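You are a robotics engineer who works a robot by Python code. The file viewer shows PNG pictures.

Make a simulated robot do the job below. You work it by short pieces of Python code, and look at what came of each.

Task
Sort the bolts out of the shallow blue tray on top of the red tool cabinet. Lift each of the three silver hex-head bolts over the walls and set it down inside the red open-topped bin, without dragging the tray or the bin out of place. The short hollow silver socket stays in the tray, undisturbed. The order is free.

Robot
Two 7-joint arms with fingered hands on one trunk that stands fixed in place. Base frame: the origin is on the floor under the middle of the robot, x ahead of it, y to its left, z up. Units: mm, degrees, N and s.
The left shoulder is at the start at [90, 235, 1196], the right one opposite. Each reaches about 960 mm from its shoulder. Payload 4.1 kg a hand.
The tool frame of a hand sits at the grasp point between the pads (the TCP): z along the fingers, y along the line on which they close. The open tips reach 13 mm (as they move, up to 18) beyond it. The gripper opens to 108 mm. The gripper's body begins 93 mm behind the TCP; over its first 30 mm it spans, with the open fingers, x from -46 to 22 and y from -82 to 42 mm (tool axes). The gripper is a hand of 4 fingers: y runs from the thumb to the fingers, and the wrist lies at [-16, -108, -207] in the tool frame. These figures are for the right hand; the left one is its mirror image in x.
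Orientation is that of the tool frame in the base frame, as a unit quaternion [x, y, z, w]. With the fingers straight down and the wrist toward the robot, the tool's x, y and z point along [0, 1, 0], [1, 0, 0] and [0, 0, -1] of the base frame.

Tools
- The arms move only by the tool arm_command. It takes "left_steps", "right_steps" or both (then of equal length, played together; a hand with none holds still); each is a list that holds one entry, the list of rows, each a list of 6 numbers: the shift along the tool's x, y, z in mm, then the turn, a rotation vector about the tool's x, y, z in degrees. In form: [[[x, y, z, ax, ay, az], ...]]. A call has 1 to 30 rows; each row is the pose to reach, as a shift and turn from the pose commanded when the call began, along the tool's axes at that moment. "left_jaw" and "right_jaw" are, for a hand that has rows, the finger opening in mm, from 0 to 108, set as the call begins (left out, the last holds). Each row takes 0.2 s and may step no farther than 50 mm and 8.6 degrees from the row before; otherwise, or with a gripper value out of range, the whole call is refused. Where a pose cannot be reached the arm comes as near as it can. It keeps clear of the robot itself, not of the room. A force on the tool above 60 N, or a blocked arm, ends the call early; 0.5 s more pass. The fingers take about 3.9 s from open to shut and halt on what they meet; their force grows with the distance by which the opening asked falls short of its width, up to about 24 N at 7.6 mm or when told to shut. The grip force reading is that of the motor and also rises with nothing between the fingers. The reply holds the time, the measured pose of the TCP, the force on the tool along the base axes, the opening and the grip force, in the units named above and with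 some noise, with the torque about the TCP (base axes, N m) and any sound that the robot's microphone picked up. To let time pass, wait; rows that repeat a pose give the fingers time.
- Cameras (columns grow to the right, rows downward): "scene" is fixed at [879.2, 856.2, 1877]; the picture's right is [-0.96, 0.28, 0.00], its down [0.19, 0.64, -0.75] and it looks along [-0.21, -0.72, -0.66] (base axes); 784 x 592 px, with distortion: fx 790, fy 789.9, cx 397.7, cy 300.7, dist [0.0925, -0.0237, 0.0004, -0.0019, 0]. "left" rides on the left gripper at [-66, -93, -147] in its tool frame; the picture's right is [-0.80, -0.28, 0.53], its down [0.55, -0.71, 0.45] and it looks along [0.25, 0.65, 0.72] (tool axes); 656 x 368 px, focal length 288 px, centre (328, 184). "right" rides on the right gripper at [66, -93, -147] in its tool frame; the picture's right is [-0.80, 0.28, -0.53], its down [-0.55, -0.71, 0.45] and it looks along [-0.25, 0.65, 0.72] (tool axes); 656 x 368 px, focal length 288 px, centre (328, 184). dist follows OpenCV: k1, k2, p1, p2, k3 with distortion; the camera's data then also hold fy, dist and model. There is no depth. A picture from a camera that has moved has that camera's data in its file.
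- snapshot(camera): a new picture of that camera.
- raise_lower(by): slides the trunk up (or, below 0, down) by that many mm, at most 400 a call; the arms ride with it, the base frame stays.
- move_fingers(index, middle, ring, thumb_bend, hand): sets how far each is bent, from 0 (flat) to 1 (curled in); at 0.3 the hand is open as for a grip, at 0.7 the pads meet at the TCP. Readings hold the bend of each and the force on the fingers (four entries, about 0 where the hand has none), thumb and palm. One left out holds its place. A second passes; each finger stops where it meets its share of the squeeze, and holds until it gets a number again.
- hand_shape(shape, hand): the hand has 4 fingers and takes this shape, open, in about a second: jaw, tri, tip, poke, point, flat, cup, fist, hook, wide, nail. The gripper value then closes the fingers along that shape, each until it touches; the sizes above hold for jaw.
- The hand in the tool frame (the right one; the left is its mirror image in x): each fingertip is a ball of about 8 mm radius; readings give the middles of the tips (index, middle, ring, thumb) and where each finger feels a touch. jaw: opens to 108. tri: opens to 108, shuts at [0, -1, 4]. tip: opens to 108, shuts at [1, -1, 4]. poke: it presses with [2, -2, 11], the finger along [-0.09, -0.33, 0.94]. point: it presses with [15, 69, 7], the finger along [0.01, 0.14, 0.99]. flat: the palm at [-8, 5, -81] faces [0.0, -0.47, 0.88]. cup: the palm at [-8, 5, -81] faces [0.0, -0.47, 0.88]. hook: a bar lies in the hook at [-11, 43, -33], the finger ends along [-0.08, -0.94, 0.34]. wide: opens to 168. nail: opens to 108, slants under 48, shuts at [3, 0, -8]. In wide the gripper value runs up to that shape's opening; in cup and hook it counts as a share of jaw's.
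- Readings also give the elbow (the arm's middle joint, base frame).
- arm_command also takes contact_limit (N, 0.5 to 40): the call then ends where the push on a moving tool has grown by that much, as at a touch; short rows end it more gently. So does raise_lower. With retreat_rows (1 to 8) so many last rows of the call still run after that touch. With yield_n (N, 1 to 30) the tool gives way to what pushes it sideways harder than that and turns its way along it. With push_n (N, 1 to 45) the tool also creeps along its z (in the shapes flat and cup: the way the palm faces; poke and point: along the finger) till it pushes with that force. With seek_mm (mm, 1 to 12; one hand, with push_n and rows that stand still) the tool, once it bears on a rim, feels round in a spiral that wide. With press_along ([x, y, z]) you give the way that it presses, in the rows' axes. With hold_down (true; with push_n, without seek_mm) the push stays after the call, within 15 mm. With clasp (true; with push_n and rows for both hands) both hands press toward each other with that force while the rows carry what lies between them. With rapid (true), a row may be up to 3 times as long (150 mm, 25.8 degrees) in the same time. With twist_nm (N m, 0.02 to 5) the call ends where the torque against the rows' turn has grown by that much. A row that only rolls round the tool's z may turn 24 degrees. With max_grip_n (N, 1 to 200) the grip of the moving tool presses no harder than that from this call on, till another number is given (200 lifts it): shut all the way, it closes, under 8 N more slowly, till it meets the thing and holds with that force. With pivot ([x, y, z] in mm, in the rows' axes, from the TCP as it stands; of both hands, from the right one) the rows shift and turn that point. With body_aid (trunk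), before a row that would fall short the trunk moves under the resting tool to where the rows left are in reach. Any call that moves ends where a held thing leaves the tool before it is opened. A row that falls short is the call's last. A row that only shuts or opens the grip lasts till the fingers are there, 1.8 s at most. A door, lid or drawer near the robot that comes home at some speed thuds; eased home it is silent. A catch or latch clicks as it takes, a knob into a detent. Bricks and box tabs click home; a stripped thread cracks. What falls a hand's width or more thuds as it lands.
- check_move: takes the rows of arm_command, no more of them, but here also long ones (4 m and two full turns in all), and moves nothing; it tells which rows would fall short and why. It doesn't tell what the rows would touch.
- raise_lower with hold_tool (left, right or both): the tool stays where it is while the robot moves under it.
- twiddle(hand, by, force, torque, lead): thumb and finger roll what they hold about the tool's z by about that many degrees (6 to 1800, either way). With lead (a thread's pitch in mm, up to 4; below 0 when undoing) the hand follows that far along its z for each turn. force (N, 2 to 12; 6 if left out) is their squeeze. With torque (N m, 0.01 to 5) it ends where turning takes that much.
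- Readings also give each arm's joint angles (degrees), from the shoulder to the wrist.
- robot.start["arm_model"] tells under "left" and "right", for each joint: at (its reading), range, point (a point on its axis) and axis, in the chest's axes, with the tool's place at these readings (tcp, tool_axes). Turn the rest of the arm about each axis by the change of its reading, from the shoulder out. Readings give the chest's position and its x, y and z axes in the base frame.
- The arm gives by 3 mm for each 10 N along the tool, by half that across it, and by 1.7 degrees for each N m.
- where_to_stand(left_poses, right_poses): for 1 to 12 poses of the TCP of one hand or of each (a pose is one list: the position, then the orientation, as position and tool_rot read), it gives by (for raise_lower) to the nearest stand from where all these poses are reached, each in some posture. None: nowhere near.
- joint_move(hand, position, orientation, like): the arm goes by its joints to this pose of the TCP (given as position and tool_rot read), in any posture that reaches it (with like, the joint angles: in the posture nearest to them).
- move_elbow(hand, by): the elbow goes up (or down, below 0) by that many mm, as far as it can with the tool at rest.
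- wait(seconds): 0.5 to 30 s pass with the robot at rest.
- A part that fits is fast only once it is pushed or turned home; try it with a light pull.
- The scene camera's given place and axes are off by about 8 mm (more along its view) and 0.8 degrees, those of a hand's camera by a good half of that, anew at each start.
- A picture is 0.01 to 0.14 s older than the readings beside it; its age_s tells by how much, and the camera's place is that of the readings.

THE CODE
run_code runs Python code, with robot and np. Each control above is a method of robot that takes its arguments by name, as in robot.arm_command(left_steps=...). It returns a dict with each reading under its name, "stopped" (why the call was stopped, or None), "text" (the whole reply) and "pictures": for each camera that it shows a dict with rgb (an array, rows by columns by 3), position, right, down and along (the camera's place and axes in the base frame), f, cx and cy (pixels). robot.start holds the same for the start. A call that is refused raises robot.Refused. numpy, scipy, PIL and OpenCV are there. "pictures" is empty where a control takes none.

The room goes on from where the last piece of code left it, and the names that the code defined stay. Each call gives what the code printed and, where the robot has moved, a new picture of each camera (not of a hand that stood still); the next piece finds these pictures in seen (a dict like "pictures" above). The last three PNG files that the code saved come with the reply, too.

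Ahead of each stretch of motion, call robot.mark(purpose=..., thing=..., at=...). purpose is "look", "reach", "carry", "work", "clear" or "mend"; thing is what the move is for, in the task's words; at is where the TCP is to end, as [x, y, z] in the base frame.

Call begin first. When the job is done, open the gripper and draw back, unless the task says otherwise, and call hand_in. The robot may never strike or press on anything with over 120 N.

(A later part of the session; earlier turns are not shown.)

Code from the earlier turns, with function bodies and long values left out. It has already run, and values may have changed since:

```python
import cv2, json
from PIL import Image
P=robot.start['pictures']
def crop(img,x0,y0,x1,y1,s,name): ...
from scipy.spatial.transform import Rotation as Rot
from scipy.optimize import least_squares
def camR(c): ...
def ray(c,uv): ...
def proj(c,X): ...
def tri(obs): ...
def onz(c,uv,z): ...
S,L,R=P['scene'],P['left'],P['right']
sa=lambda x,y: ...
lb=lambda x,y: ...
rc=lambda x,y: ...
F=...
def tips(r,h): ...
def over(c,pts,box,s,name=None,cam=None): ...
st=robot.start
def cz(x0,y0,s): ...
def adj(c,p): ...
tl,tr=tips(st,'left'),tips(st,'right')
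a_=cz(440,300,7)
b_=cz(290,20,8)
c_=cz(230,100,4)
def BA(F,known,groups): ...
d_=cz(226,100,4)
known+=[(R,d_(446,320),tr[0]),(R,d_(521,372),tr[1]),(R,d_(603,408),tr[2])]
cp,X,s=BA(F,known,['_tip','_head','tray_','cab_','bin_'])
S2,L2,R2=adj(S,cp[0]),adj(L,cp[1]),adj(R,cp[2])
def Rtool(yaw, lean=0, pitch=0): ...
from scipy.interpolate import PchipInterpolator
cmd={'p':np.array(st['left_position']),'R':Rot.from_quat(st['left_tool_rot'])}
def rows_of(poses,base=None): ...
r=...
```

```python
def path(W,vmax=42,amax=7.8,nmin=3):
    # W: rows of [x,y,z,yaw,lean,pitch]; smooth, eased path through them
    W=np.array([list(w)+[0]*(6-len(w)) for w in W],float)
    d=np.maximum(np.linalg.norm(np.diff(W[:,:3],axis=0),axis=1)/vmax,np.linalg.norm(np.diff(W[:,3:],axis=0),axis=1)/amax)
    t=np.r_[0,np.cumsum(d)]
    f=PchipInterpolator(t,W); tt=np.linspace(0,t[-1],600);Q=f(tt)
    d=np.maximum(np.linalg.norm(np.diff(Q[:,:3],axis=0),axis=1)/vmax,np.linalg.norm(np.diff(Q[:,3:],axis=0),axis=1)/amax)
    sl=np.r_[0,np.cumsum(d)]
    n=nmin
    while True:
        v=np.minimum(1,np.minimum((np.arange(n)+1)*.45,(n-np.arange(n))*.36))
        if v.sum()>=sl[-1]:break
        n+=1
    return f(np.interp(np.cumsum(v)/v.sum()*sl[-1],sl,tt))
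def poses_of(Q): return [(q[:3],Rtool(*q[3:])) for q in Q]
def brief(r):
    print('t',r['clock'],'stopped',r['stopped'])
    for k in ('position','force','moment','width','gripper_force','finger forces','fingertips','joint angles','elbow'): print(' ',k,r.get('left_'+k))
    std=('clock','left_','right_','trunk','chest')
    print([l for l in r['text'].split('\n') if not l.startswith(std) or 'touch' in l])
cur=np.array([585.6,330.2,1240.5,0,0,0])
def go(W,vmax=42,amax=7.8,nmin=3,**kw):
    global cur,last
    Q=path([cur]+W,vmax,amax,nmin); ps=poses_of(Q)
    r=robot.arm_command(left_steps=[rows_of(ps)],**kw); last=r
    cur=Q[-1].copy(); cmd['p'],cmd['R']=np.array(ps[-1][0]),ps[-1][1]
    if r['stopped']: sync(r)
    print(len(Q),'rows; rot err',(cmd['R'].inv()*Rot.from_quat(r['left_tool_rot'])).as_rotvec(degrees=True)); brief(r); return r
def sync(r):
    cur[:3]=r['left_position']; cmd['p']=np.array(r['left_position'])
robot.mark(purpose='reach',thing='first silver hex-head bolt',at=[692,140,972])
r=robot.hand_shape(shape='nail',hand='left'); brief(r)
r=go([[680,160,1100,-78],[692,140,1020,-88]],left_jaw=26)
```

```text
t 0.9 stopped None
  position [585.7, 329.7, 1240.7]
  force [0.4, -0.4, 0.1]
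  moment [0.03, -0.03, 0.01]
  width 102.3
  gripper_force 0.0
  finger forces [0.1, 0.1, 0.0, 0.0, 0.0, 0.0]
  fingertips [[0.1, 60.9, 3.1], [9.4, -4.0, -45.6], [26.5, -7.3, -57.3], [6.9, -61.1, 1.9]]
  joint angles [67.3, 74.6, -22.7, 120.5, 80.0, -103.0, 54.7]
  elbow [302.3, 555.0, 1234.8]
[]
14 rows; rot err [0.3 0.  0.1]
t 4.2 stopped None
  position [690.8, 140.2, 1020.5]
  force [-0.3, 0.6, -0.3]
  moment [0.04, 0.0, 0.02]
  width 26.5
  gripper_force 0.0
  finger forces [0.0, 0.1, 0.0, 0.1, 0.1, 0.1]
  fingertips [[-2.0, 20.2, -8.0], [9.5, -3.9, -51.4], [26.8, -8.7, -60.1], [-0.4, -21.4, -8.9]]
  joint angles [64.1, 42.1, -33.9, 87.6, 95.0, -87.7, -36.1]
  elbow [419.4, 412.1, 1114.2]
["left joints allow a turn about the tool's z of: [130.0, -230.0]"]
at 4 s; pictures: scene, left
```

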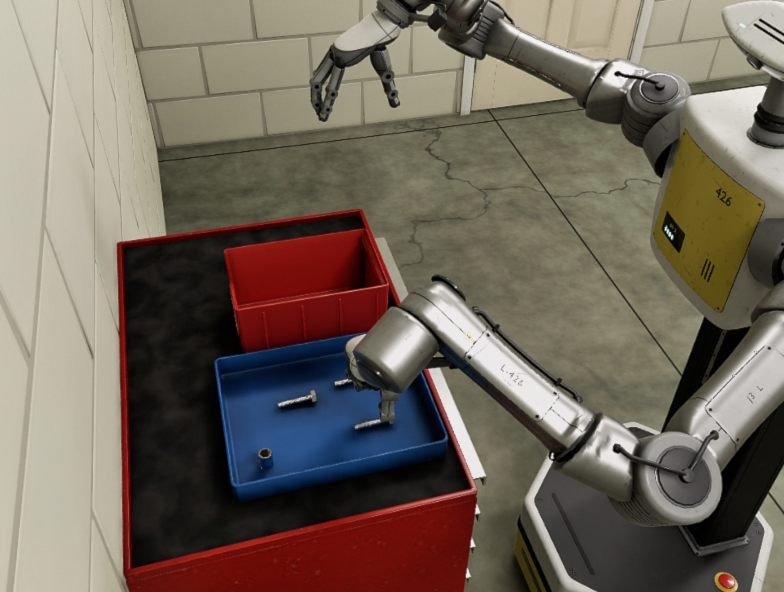

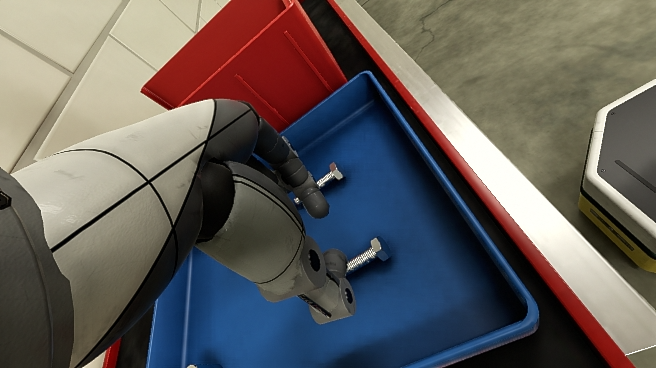

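```python
L1=seen['left'];L1['name']='left';S1=seen['scene'];S1['name']='scene'
L1a=adj(L1,cp[1])
pts=[X['C_head'],X['C_tip'],X['B_head'],X['B_tip']]+list(tips(r,'left')[[0,3]])
over(L1,pts,(280,150,420,330),7,'a.png',cam=L1a)
over(L1,[X['tray_near_left'],X['bin_far_left'],X['sock']],(0,0,656,368),2,'b.png',cam=L1a)
over(S1,pts,(320,330,440,450),8,'c.png',cam=S2);
```

```text
at 4 s; pictures: a.png, b.png, c.png
```

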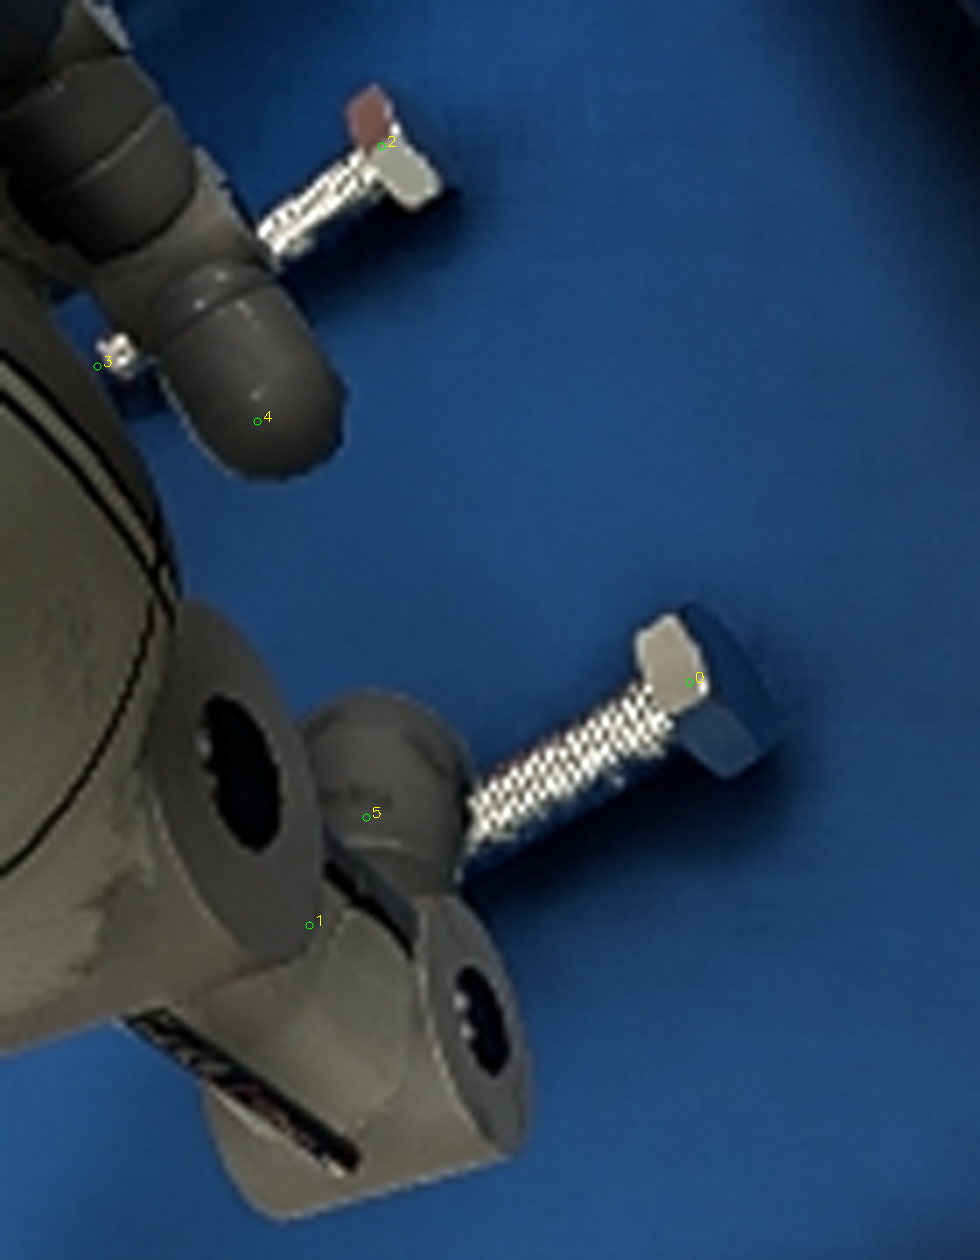

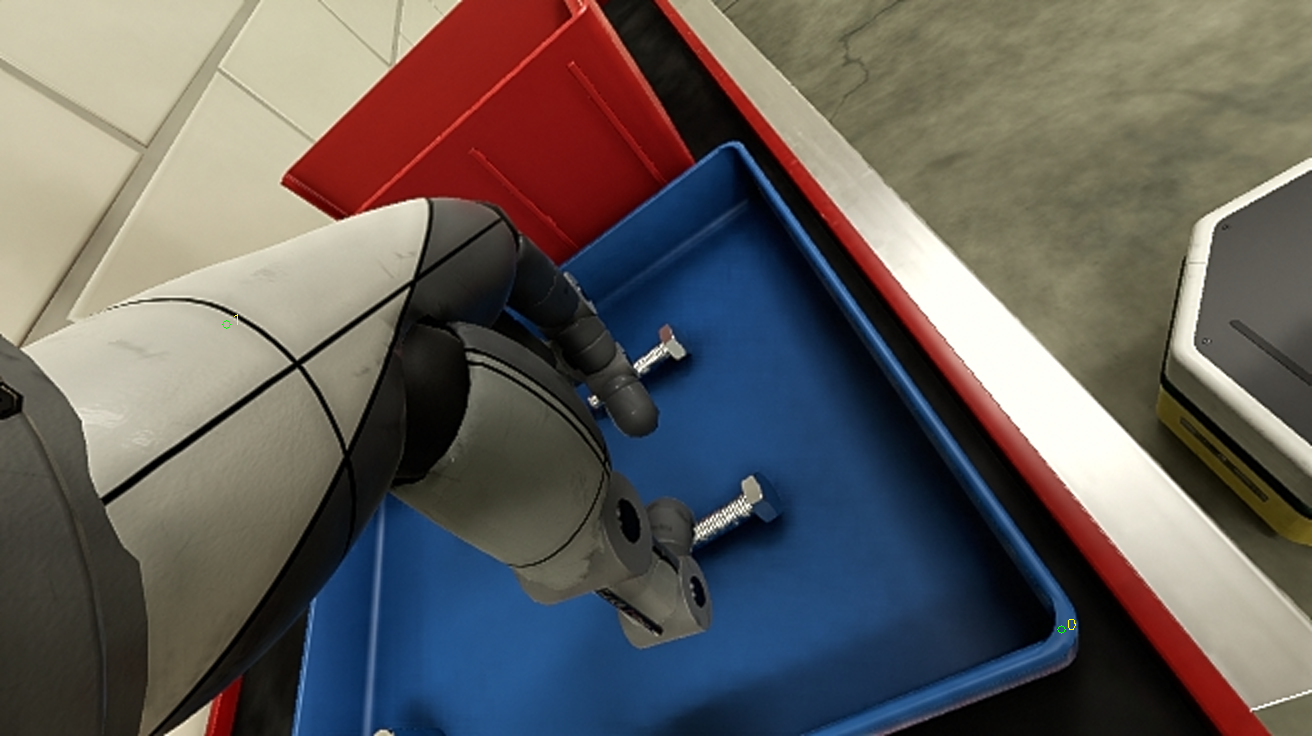

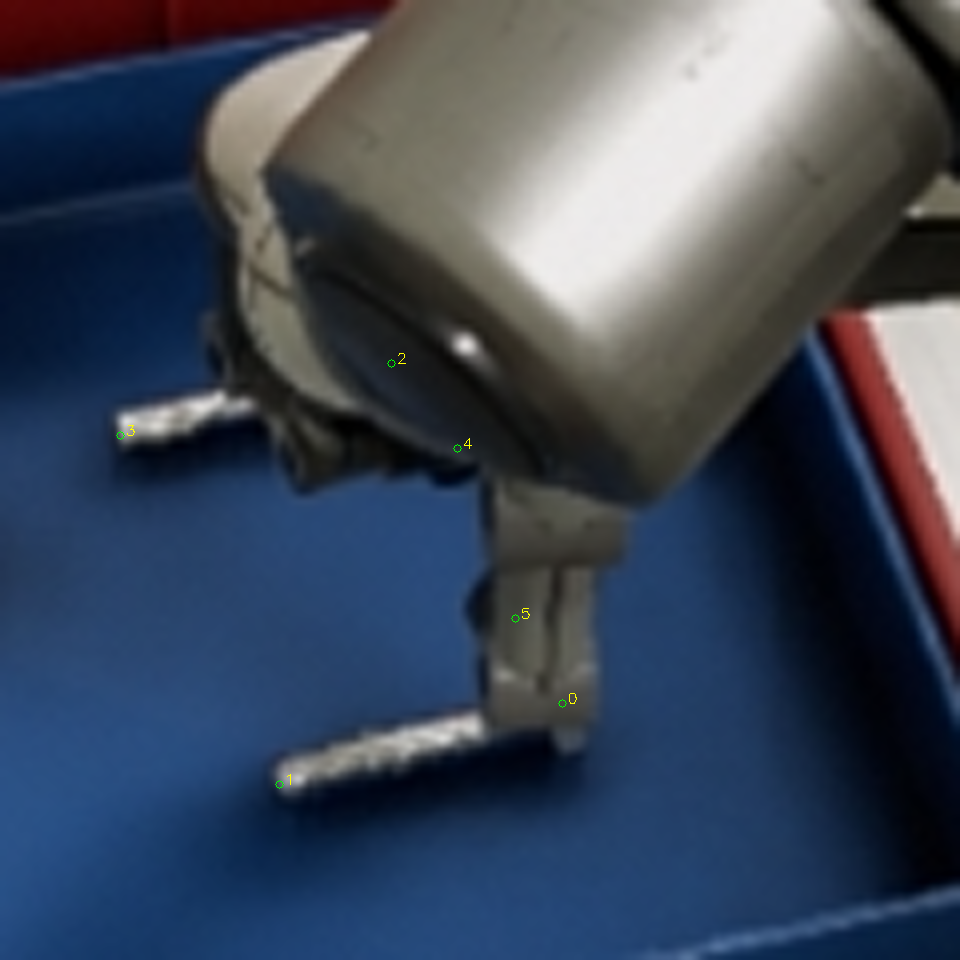

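```python
e_=cz(280,150,7); f_=cz(0,0,2)
F['C_head'].append((L1,e_(707,690)));F['B_head'].append((L1,e_(397,148)))
F['tray_near_left'].append((L1,f_(1066,634)));F['bin_far_right'].append((L1,f_(282,181)))
F['tray_near_right']=[(S,sa(1010,84)),(L1,f_(735,143))]
t1=tips(r,'left'); known+=[(L1,e_(272,408),t1[0]),(L1,e_(383,790),t1[3])]
cp,X,s=BA(F,known,['_tip','_head','tray_','cab_','bin_'])
print(np.round(cp,2).tolist())
for k in X: print(k,X[k])
S2,L2,R2,L1a=adj(S,cp[0]),adj(L,cp[1]),adj(R,cp[2]),adj(L1,cp[1])
def drawbolt(im,cam,box,s,h,t,rh=10.5,hh=7,rs=5,ph=0):
    u=(t-h)/np.linalg.norm(t-h);v=np.cross([0,0,1],u);v/=np.linalg.norm(v);w=np.cross(u,v)
    def pl(p):
        q=((proj(cam,p)-box[:2]+.5)*s).astype(np.int32);cv2.polylines(im,[q],False,(0,255,0),1)
    a=np.radians(np.arange(7)*60+ph);ring=np.outer(np.cos(a),v)+np.outer(np.sin(a),w)
    pl(h-u*hh/2+rh*ring);pl(h+u*hh/2+rh*ring)
    n=np.cross(u,h-cam['position']);n/=np.linalg.norm(n)
    pl([h+n*rs,t+n*rs,t-n*rs,h-n*rs])
for c,cam,box,sc,nm in [(L1,L1a,(280,150,420,300),7,'a.png'),(S,S2,(265,355,405,445),8,'b.png'),(L,L2,(485,70,615,190),8,'c.png')]:
    im=over(c,[],box,sc)
    for b in 'ABC': drawbolt(im,cam,np.array(box),sc,X[b+'_head'],X[b+'_tip'])
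    Image.fromarray(im).save(nm)
```

```text
[[-1.78, 2.98, -1.12, -0.36, 0.2, -1.46], [-0.99, 0.3, -2.98, -0.05, -0.24, 0.06], [0.16, -8.02, -1.05, 0.06, -0.04, 0.1]]
A_tip [828.6  71.6 970.4]
A_head [774.5  71.7 975.1]
B_tip [738.3  52.4 970.5]
B_head [684.6  51.2 975. ]
C_tip [728.2 142.5 970.6]
C_head [674.6 140.7 974.9]
sock [859.6 170.1 991.5]
tray_far_right [904.9 -17.9 997.5]
tray_far_left [905.9 215.9 997.6]
tray_near_left [614.9 216.4 997.6]
cab_near_left [593.8 285.6 968.4]
cab_far_left [1045.8  285.3  968.3]
cab_far_right [1045.  -386.7  968.1]
cab_near_right [ 590.8 -389.2  968.2]
bin_far_right [ 865.7 -170.7 1083.6]
bin_near_right [ 634.  -171.1 1083.8]
bin_far_left [ 864.4  -24.5 1084.2]
bin_near_left [ 635.9  -25.8 1083.7]
tray_near_right [611.1 -16.5 997.4]
at 4 s; pictures: a.png, b.png, c.png
```

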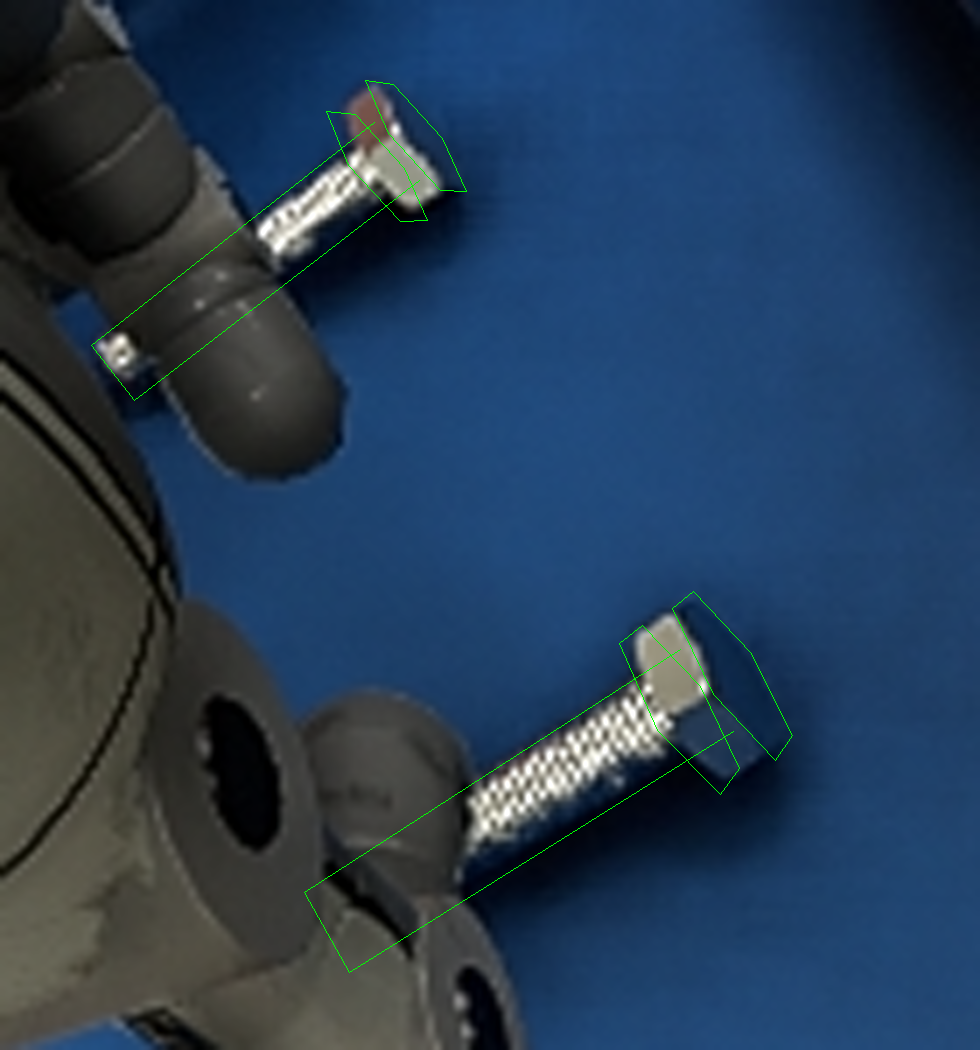

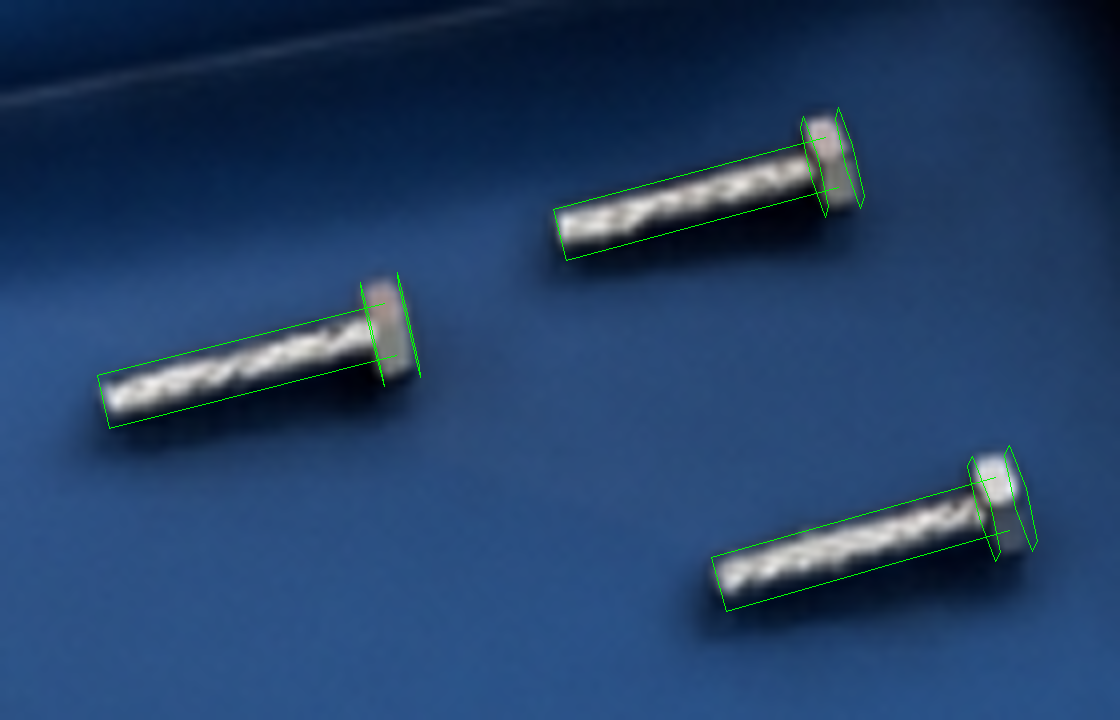

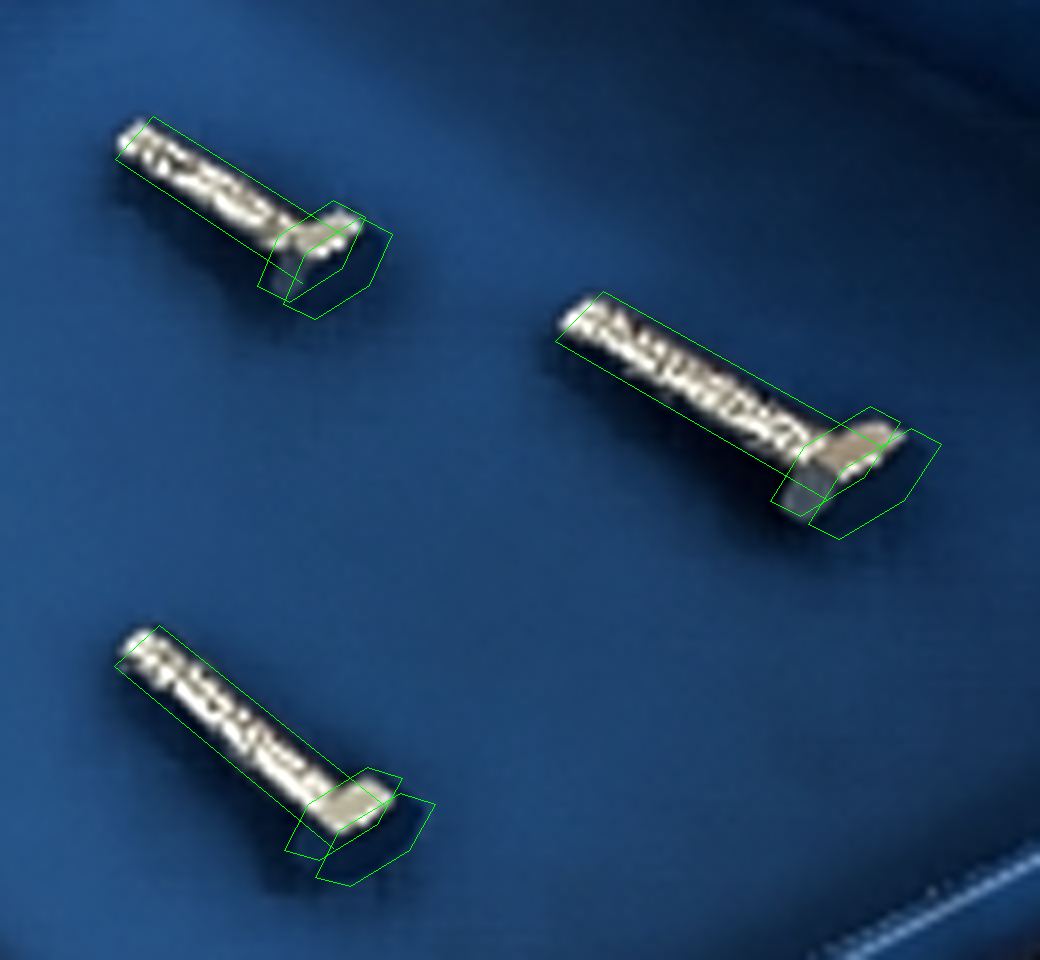

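```python
def com(b):
    h,t=X[b+'_head'],X[b+'_tip'];u=(t-h)/np.linalg.norm(t-h);return h+20.3*u,np.degrees(np.arctan2(u[1],u[0]))
for b in 'ABC':print(b,com(b))
robot.mark(purpose='reach',thing='first silver hex-head bolt',at=[697,141,967])
r=go([[697.5,141,995,-88],[697.5,141,971.5,-88]],vmax=16,left_jaw=22)
r=robot.arm_command(left_steps=[[[0]*6]*4],push_n=3); brief(r)
```

```text
A (array([794.8,  71.7, 973.4]), np.float64(-0.13123473397072108))
B (array([704.8,  51.7, 973.3]), np.float64(1.295235064116606))
C (array([694.8, 141.4, 973.3]), np.float64(1.8836420178568076))
5 rows; rot err [ 0.2  0.1 -0.1]
t 6.2 stopped None
  position [694.7, 142.5, 972.8]
  force [0.0, -0.4, -0.1]
  moment [0.01, -0.01, -0.01]
  width 21.3
  gripper_force 0.1
  finger forces [0.1, 0.0, 0.1, 0.0, 0.0, 0.0]
  fingertips [[-1.7, 18.9, -6.8], [9.5, -3.9, -51.4], [26.8, -8.7, -60.1], [-0.5, -18.7, -8.3]]
  joint angles [60.8, 40.7, -35.1, 85.9, 92.6, -85.1, -39.4]
  elbow [419.4, 410.0, 1087.1]
["left joints allow a turn about the tool's z of: [130.0, -200.0]"]
t 7.4 stopped None
  position [696.1, 141.5, 968.5]
  force [-1.4, 0.9, 1.6]
  moment [0.0, 0.02, 0.01]
  width 21.3
  gripper_force 0.1
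  finger forces [0.0, 0.0, 0.0, 0.0, 0.2, 0.1]
  fingertips [[-1.7, 18.9, -6.8], [9.5, -3.9, -51.4], [26.8, -8.7, -60.1], [-0.5, -18.7, -8.3]]
  joint angles [60.4, 40.5, -35.2, 86.0, 92.4, -84.8, -39.6]
  elbow [415.4, 412.3, 1085.4]
["left joints allow a turn about the tool's z of: [130.0, -200.0]"]
at 7 s; pictures: scene, left
```

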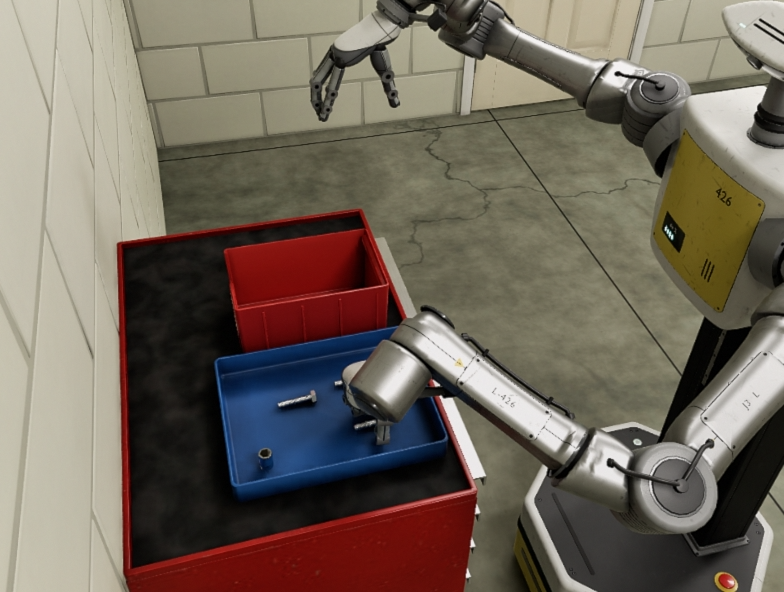

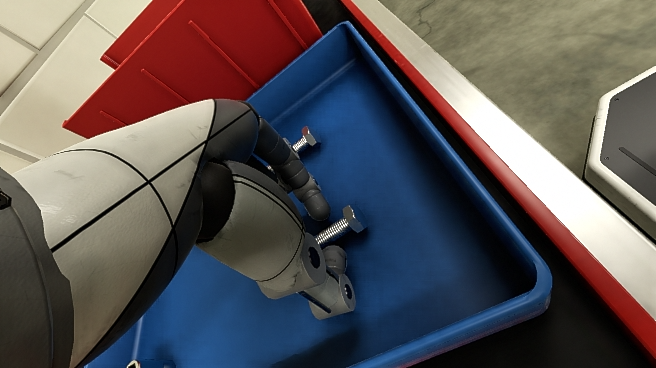

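```python
print(r['text'])
r=robot.arm_command(left_steps=[[[0]*6]*4],push_n=3,left_jaw=0,max_grip_n=6); brief(r)
c=r['pictures']['left'];over(c,[],(270,160,420,330),6,'a.png');
```

```text
clock: 7.4
left_position: [696.1, 141.5, 968.5]
left_tool_rot: [1.0, 0.018, 0.0, -0.002]
left_force: [-1.4, 0.9, 1.6]
left_mean force: [-0.09, -0.09, 0.0]
left_moment: [0.0, 0.02, 0.01]
left_width: 21.3
left_gripper_force: 0.1
left_shape: nail
left_bend: [0.7, 0.93, 0.95, 0.29]
left_finger forces: [0.0, 0.0, 0.0, 0.0, 0.2, 0.1]
left_fingertips: [[-1.7, 18.9, -6.8], [9.5, -3.9, -51.4], [26.8, -8.7, -60.1], [-0.5, -18.7, -8.3]]
left_joint angles: [60.4, 40.5, -35.2, 86.0, 92.4, -84.8, -39.6]
left_elbow: [415.4, 412.3, 1085.4]
right_position: [615.7, -287.7, 1241.9]
right_tool_rot: [0.708, 0.707, -0.001, -0.002]
right_force: [-0.1, -0.3, 0.3]
right_mean force: [0.03, -0.08, 0.29]
right_moment: [0.0, -0.02, 0.03]
right_width: 108.1
right_gripper_force: 0.0
right_shape: jaw
right_bend: [0.3, 0.3, 0.3, 0.3]
right_finger forces: [0.0, 0.0, 0.1, 0.1, 0.1, 0.0]
right_fingertips: [[8.8, 60.8, 4.2], [-9.9, 62.2, 3.7], [-28.1, 61.7, 0.1], [-6.7, -61.2, 1.3]]
right_joint angles: [75.6, 70.4, -33.1, 117.1, 77.7, -101.2, 57.9]
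right_elbow: [333.7, -528.4, 1257.0]
left joints allow a turn about the tool's z of: [130.0, -200.0]
trunk travel left (down, up): [-690.0, 250.0]
chest position: [4.1, -0.9, 1183.2]
chest axes: [[1.0, 0.0, -0.0046], [0.0, 1.0, 0.0005], [0.0046, -0.0005, 1.0]]
t 9.6 stopped None
  position [696.1, 141.4, 968.1]
  force [0.9, -0.7, 3.4]
  moment [-0.02, 0.01, 0.02]
  width 2.3
  gripper_force 6.1
  finger forces [6.3, 0.0, 0.1, 0.0, 6.4, 0.0]
  fingertips [[-3.4, 8.8, -7.3], [9.2, -4.2, -61.7], [27.1, -6.2, -69.7], [-1.4, -12.2, -9.3]]
  joint angles [60.4, 40.5, -35.3, 85.9, 92.3, -84.8, -39.6]
  elbow [415.0, 411.8, 1085.0]
['left_touch: [[-2.0, 3.9, -3.4], -, -, [1.4, -4.5, -3.0]]', "left joints allow a turn about the tool's z of: [130.0, -200.0]"]
Traceback (most recent call last):
  File "code11", line 4, in <module>
    c=r['pictures']['left'];over(c,[],(270,160,420,330),6,'a.png');
      ~~~~~~~~~~~~~^^^^^^^^
KeyError: 'left'
at 10 s; pictures: scene, left
```

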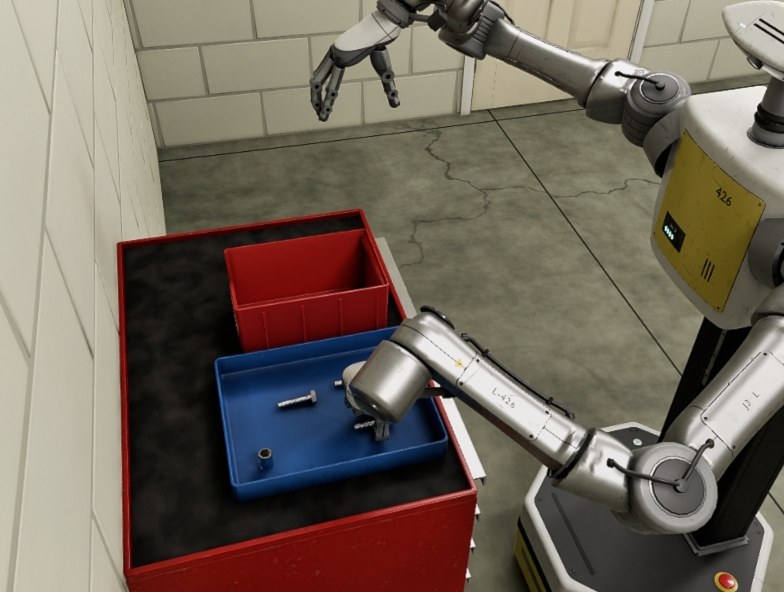

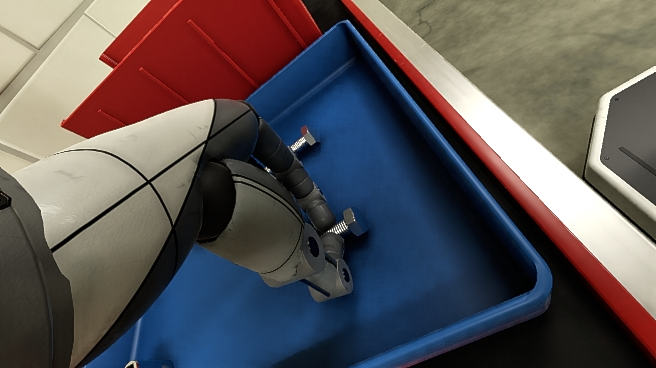

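```python
print([l for l in r['text'].split('\n') if 'left_mean' in l])
c=seen['left'];c['name']='left';ca=adj(c,cp[1]);box=(290,170,400,280)
Rm=Rot.from_quat(r['left_tool_rot']);pm=np.array(r['left_position'])
im=over(c,list(tips(r,'left')[[0,3]])+[pm+Rm.apply([-2,3.9,-3.4]),pm+Rm.apply([1.4,-4.5,-3])],box,9,cam=ca)
drawbolt(im,ca,np.array(box),9,X['C_head'],X['C_tip'],rh=9.2,hh=6.4);Image.fromarray(im).save('a.png')
box=(260,100,350,180);im=over(c,[],box,10,cam=ca)
drawbolt(im,ca,np.array(box),10,X['B_head'],X['B_tip'],rh=9.2,hh=6.4);Image.fromarray(im).save('b.png')
```

```text
['left_mean force: [0.06, -0.1, 2.93]']
at 10 s; pictures: a.png, b.png
```

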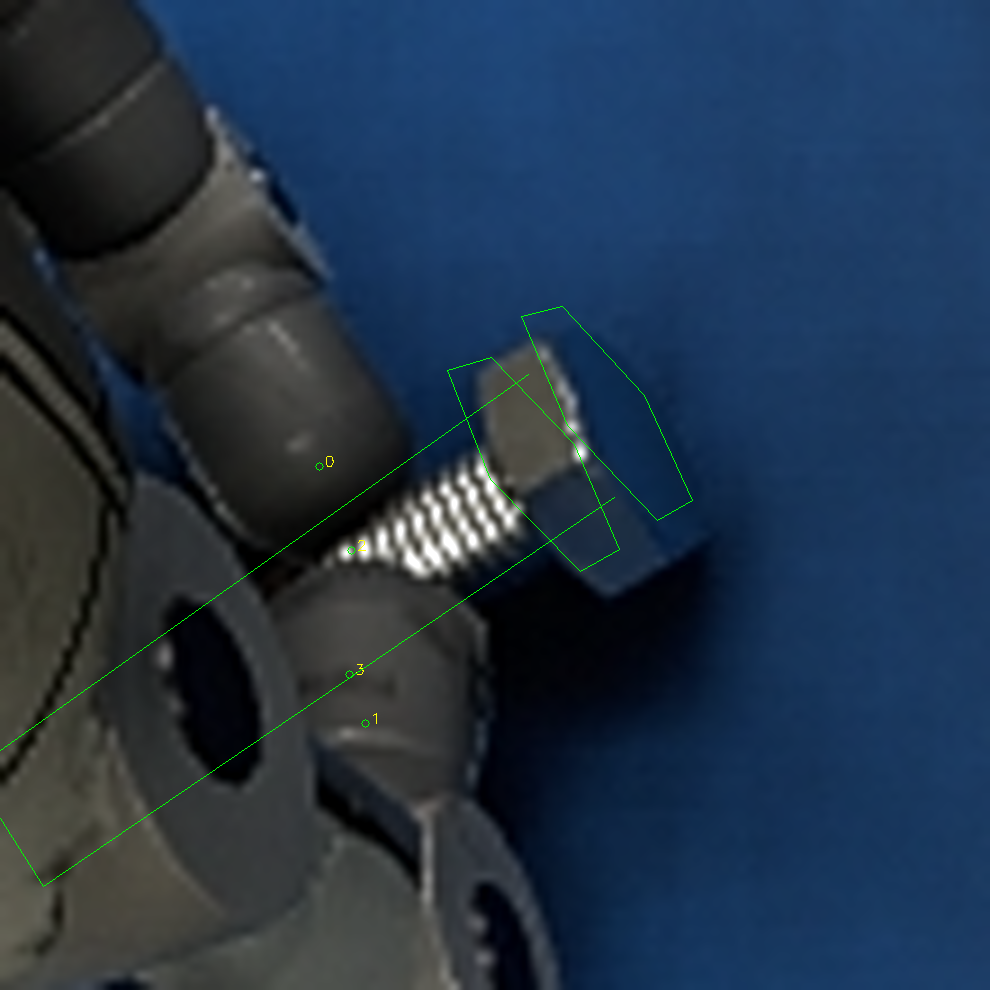

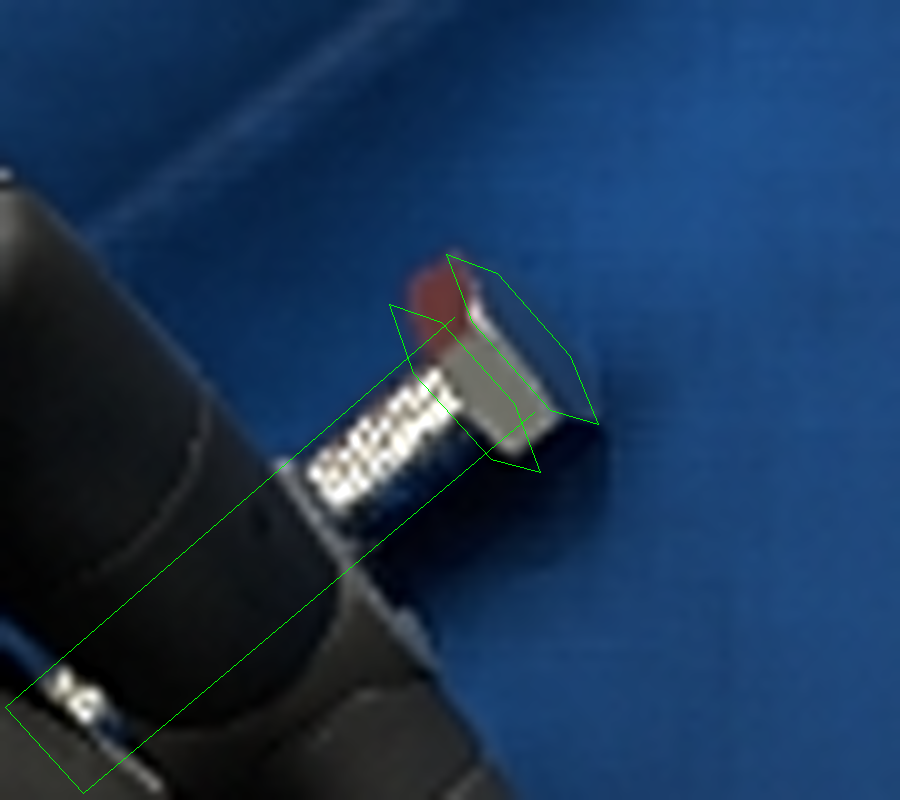

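```python
robot.mark(purpose='carry',thing='first silver hex-head bolt',at=[778,-93,969])
cur[2]=967.5;cmd['p'][2]=967.5
def lift(n=3):
    global cur
    r=robot.arm_command(left_steps=[rows_of([(cmd['p']+[0,0,8*(i+1)],cmd['R']) for i in range(n)])])
    cur[2]+=8*n;cmd['p']=cmd['p']+[0,0,8*n];brief(r);return r
def held(r): return r['stopped'] is None and min(r['left_finger forces'][0],r['left_finger forces'][4])>2 and r['left_fingertips'][0][1]-r['left_fingertips'][3][1]>19.5
r=lift()
if held(r):
    r=go([[705,110,1095,-76],[740,0,1130,-40],[772,-85,1115,-10],[778,-93,1060,0],[778,-93,1005,0]],vmax=36)
```

```text
t 10.6 stopped None
  position [695.0, 142.6, 990.3]
  force [0.4, 0.8, -0.3]
  moment [0.0, -0.01, -0.01]
  width 1.6
  gripper_force 5.6
  finger forces [5.7, 0.0, 0.1, 0.0, 5.3, 0.0]
  fingertips [[-3.4, 8.8, -7.3], [9.0, -3.4, -63.1], [27.4, -5.2, -70.7], [-1.9, -9.5, -9.6]]
  joint angles [61.9, 41.0, -34.5, 86.4, 93.3, -86.2, -38.3]
  elbow [414.1, 411.2, 1096.6]
['left_touch: [[1.8, 4.3, -1.5], -, -, [2.1, -4.1, -0.4]]', "left joints allow a turn about the tool's z of: [130.0, -200.0]"]
at 11 s; pictures: scene, left
```

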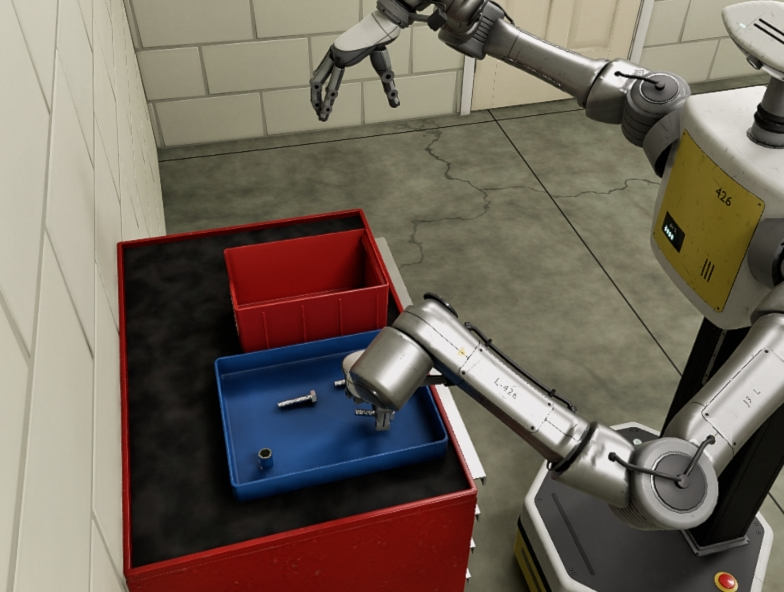

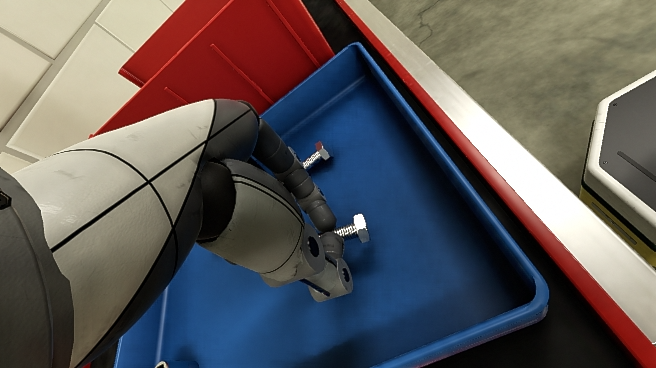

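```python
c=seen['left'];c['name']='left';ca=adj(c,cp[1]);box=(290,170,400,280)
Rm=Rot.from_quat(r['left_tool_rot']);pm=np.array(r['left_position'])
im=over(c,list(tips(r,'left')[[0,3]]),box,9,cam=ca)
drawbolt(im,ca,np.array(box),9,X['C_head']+[0,2,22],X['C_tip']+[0,2,22],rh=9.2,hh=6.4);Image.fromarray(im).save('a.png')
box=(335,385,415,450);im=over(seen['scene'],list(tips(r,'left')[[0,3]]),box,12,cam=S2)
drawbolt(im,S2,np.array(box),12,X['C_head']+[0,2,22],X['C_tip']+[0,2,22],rh=9.2,hh=6.4);Image.fromarray(im).save('b.png')
q=robot.snapshot(camera='right');print(q['text'][:900])
over(q['pictures']['right'],[],(0,0,200,150),5,'c.png');
```

```text
taken
at 11 s; pictures: a.png, b.png, c.png
```

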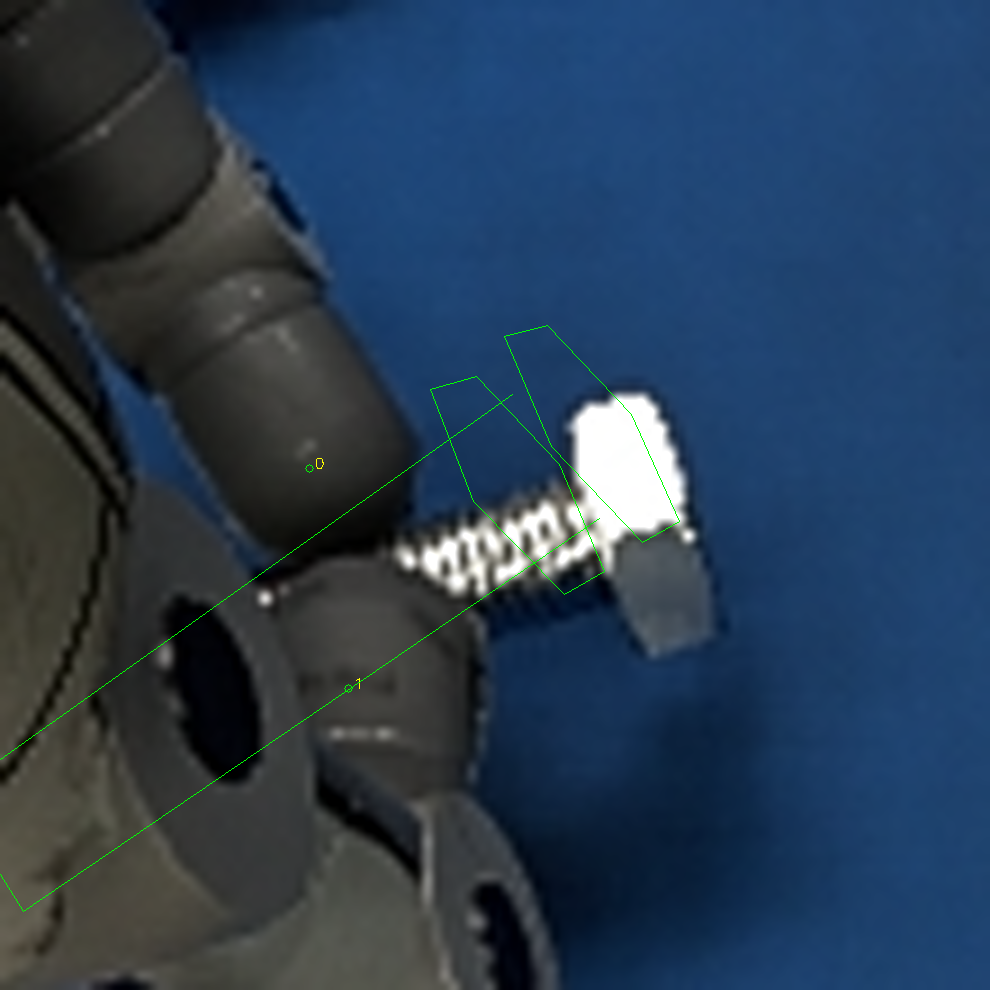

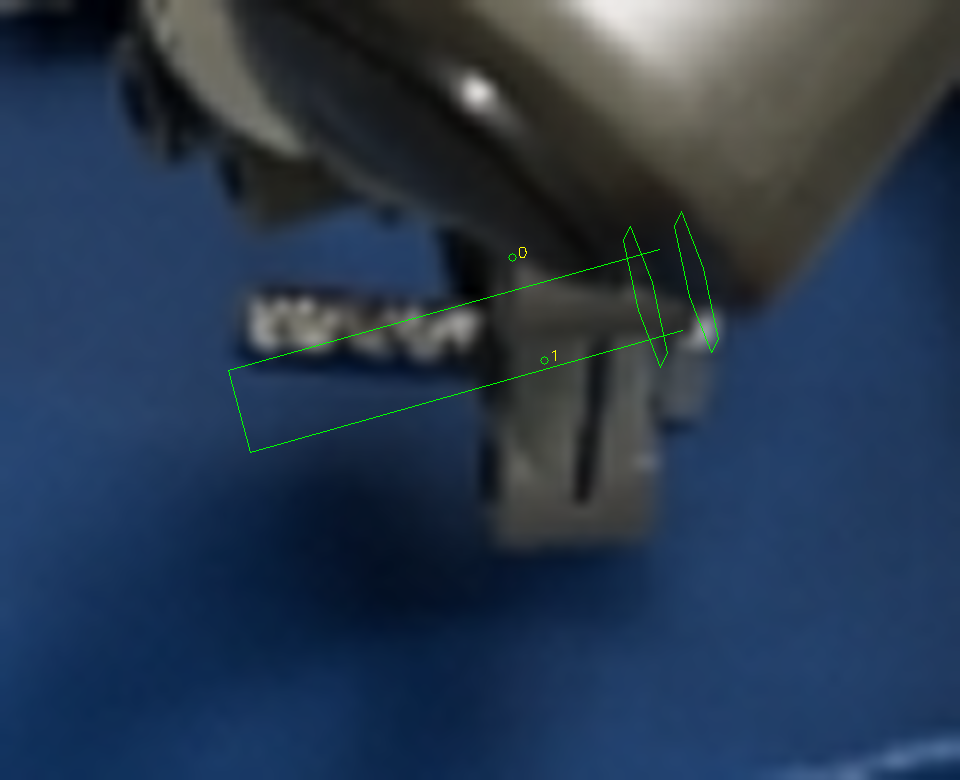

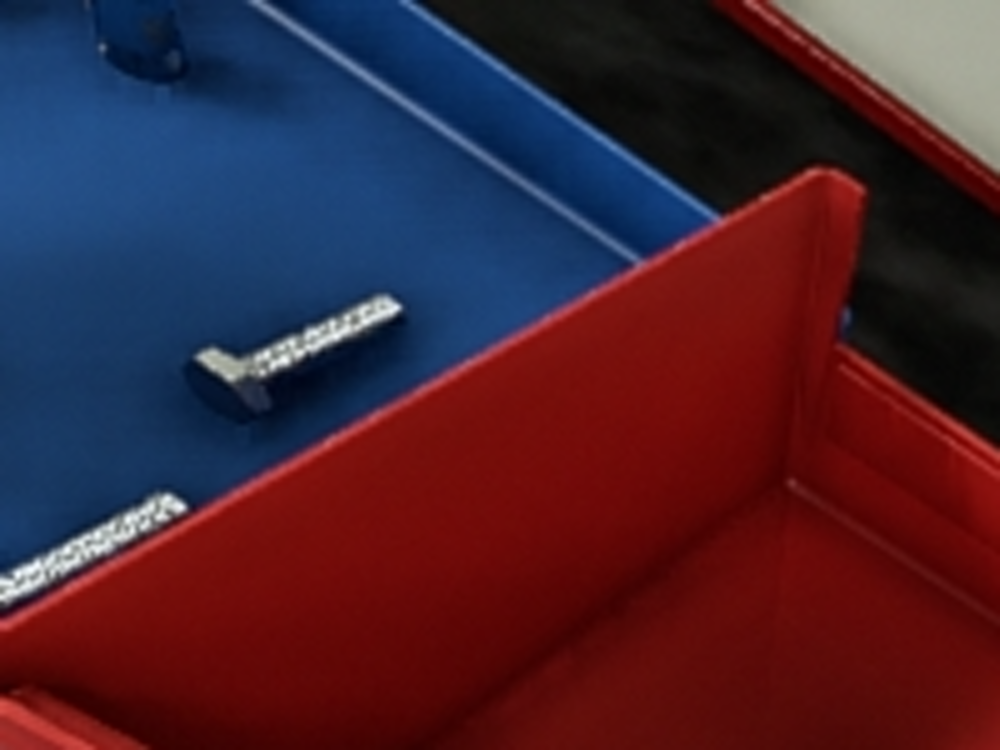

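```python
g_=cz(290,170,9);h_=cz(335,385,12)
H,e=tri([(ca,g_(643,522)),(S2,h_(685,355))]);print(H,e,Rm.inv().apply(H-pm))
def ony(cam,uv,y):
    o,d=ray(cam,uv);o=Rm.inv().apply(o-pm);d=Rm.inv().apply(d);return o+d*(y-o[1])/d[1]
for y in(-2,0,2): print(y,'head',ony(ca,g_(643,522),y),'shank',ony(ca,g_(420,580),y),'tip',ony(S2,h_(243,328),y))
import time;time.sleep(1)
q=robot.snapshot(camera='left');c2=q['pictures']['left'];over(c2,[],(290,170,400,280),9,'a.png');print({k:v for k,v in q.items() if k!='pictures'})
```

```text
[673.4 145.2 987.5] [0.2 0.2] [-21.5  -3.3   2.8]
-2 head [-20.9  -2.    4.5] shank [-7.2 -2.  -4.3] tip [ 32.9  -2.  -18.7]
0 head [-19.9   0.    7.9] shank [-6.   0.  -1.2] tip [ 32.4   0.  -16.3]
2 head [-19.    2.   11.2] shank [-4.7  2.   1.9] tip [ 31.9   2.  -13.9]
{'stopped': None, 'text': 'taken', 'taken': ''}
at 11 s; pictures: a.png
```

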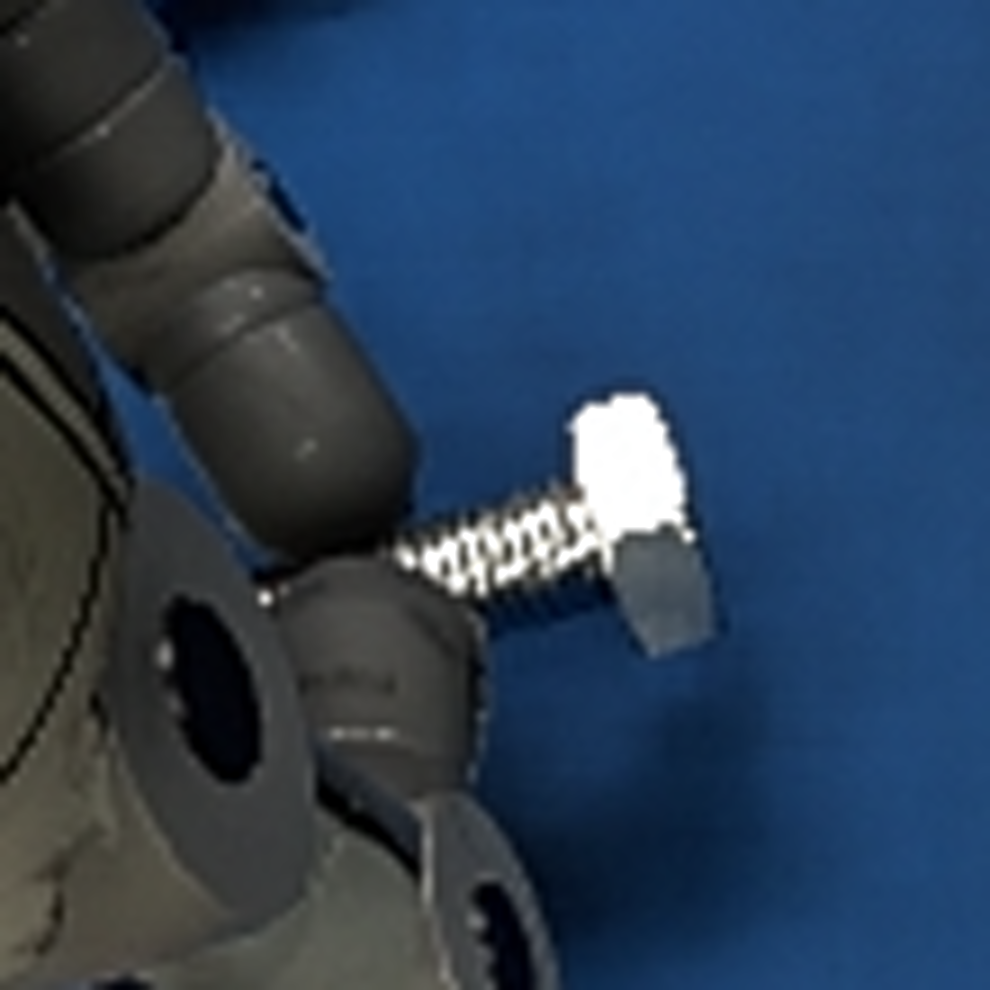

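```python
def held(r): return r['stopped'] is None and min(r['left_finger forces'][0],r['left_finger forces'][4])>2
W=[[705,110,1095,-76],[740,0,1135,-40],[772,-85,1115,-10],[778,-94,1060,0],[778,-94,1005,0]]
Q=path([cur]+W,36);print(Q)
ck=robot.check_move(left_steps=[rows_of(poses_of(Q))]);print(ck['text'])
if 'every row is in reach' in ck['text']: r=go(W,vmax=36)
```

```text
[[ 697.8  139.  1006.9  -87.1    0.     0. ]
 [ 699.   133.3 1037.4  -84.7    0.     0. ]
 [ 701.4  123.7 1070.4  -81.     0.     0. ]
 [ 705.9  106.7 1098.2  -74.8    0.     0. ]
 [ 712.4   84.4 1112.9  -67.3    0.     0. ]
 [ 719.7   61.2 1123.   -59.9    0.     0. ]
 [ 727.3   37.8 1130.   -52.4    0.     0. ]
 [ 735.    14.7 1134.1  -44.9    0.     0. ]
 [ 742.7   -7.8 1134.9  -37.4    0.     0. ]
 [ 751.2  -32.  1132.8  -30.     0.     0. ]
 [ 759.8  -55.9 1128.4  -22.5    0.     0. ]
 [ 767.7  -76.1 1121.4  -15.     0.     0. ]
 [ 773.6  -87.6 1109.    -7.6    0.     0. ]
 [ 777.4  -93.1 1076.7   -1.2    0.     0. ]
 [ 778.   -94.  1042.2    0.     0.     0. ]
 [ 778.   -94.  1017.4    0.     0.     0. ]
 [ 778.   -94.  1005.     0.     0.     0. ]]
every row is in reach
left fingertips at the last pose, as now bent (base frame): [[786.0, -96.0, 1011.0], [774.0, -84.0, 1067.0], [772.0, -66.0, 1075.0], [767.0, -95.0, 1013.0]]
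17 rows; rot err [-0.2  0.3  0.1]
t 14.5 stopped None
  position [777.2, -93.3, 1004.4]
  force [0.1, -0.7, -0.4]
  moment [0.0, 0.02, 0.0]
  width 1.8
  gripper_force 6.0
  finger forces [6.1, 0.2, 0.0, 0.1, 5.6, 0.0]
  fingertips [[-3.4, 8.8, -7.3], [9.0, -3.4, -63.1], [27.4, -5.2, -70.7], [-1.9, -9.5, -9.6]]
  joint angles [79.2, 12.1, -58.2, 69.8, 38.8, -85.3, 66.8]
  elbow [467.6, 193.8, 1130.2]
['left_touch: [[0.6, 3.7, -0.8], -, -, [2.0, -4.1, -0.7]]', "left joints allow a turn about the tool's z of: [80.0, -50.0]"]
at 15 s; pictures: scene, left
```

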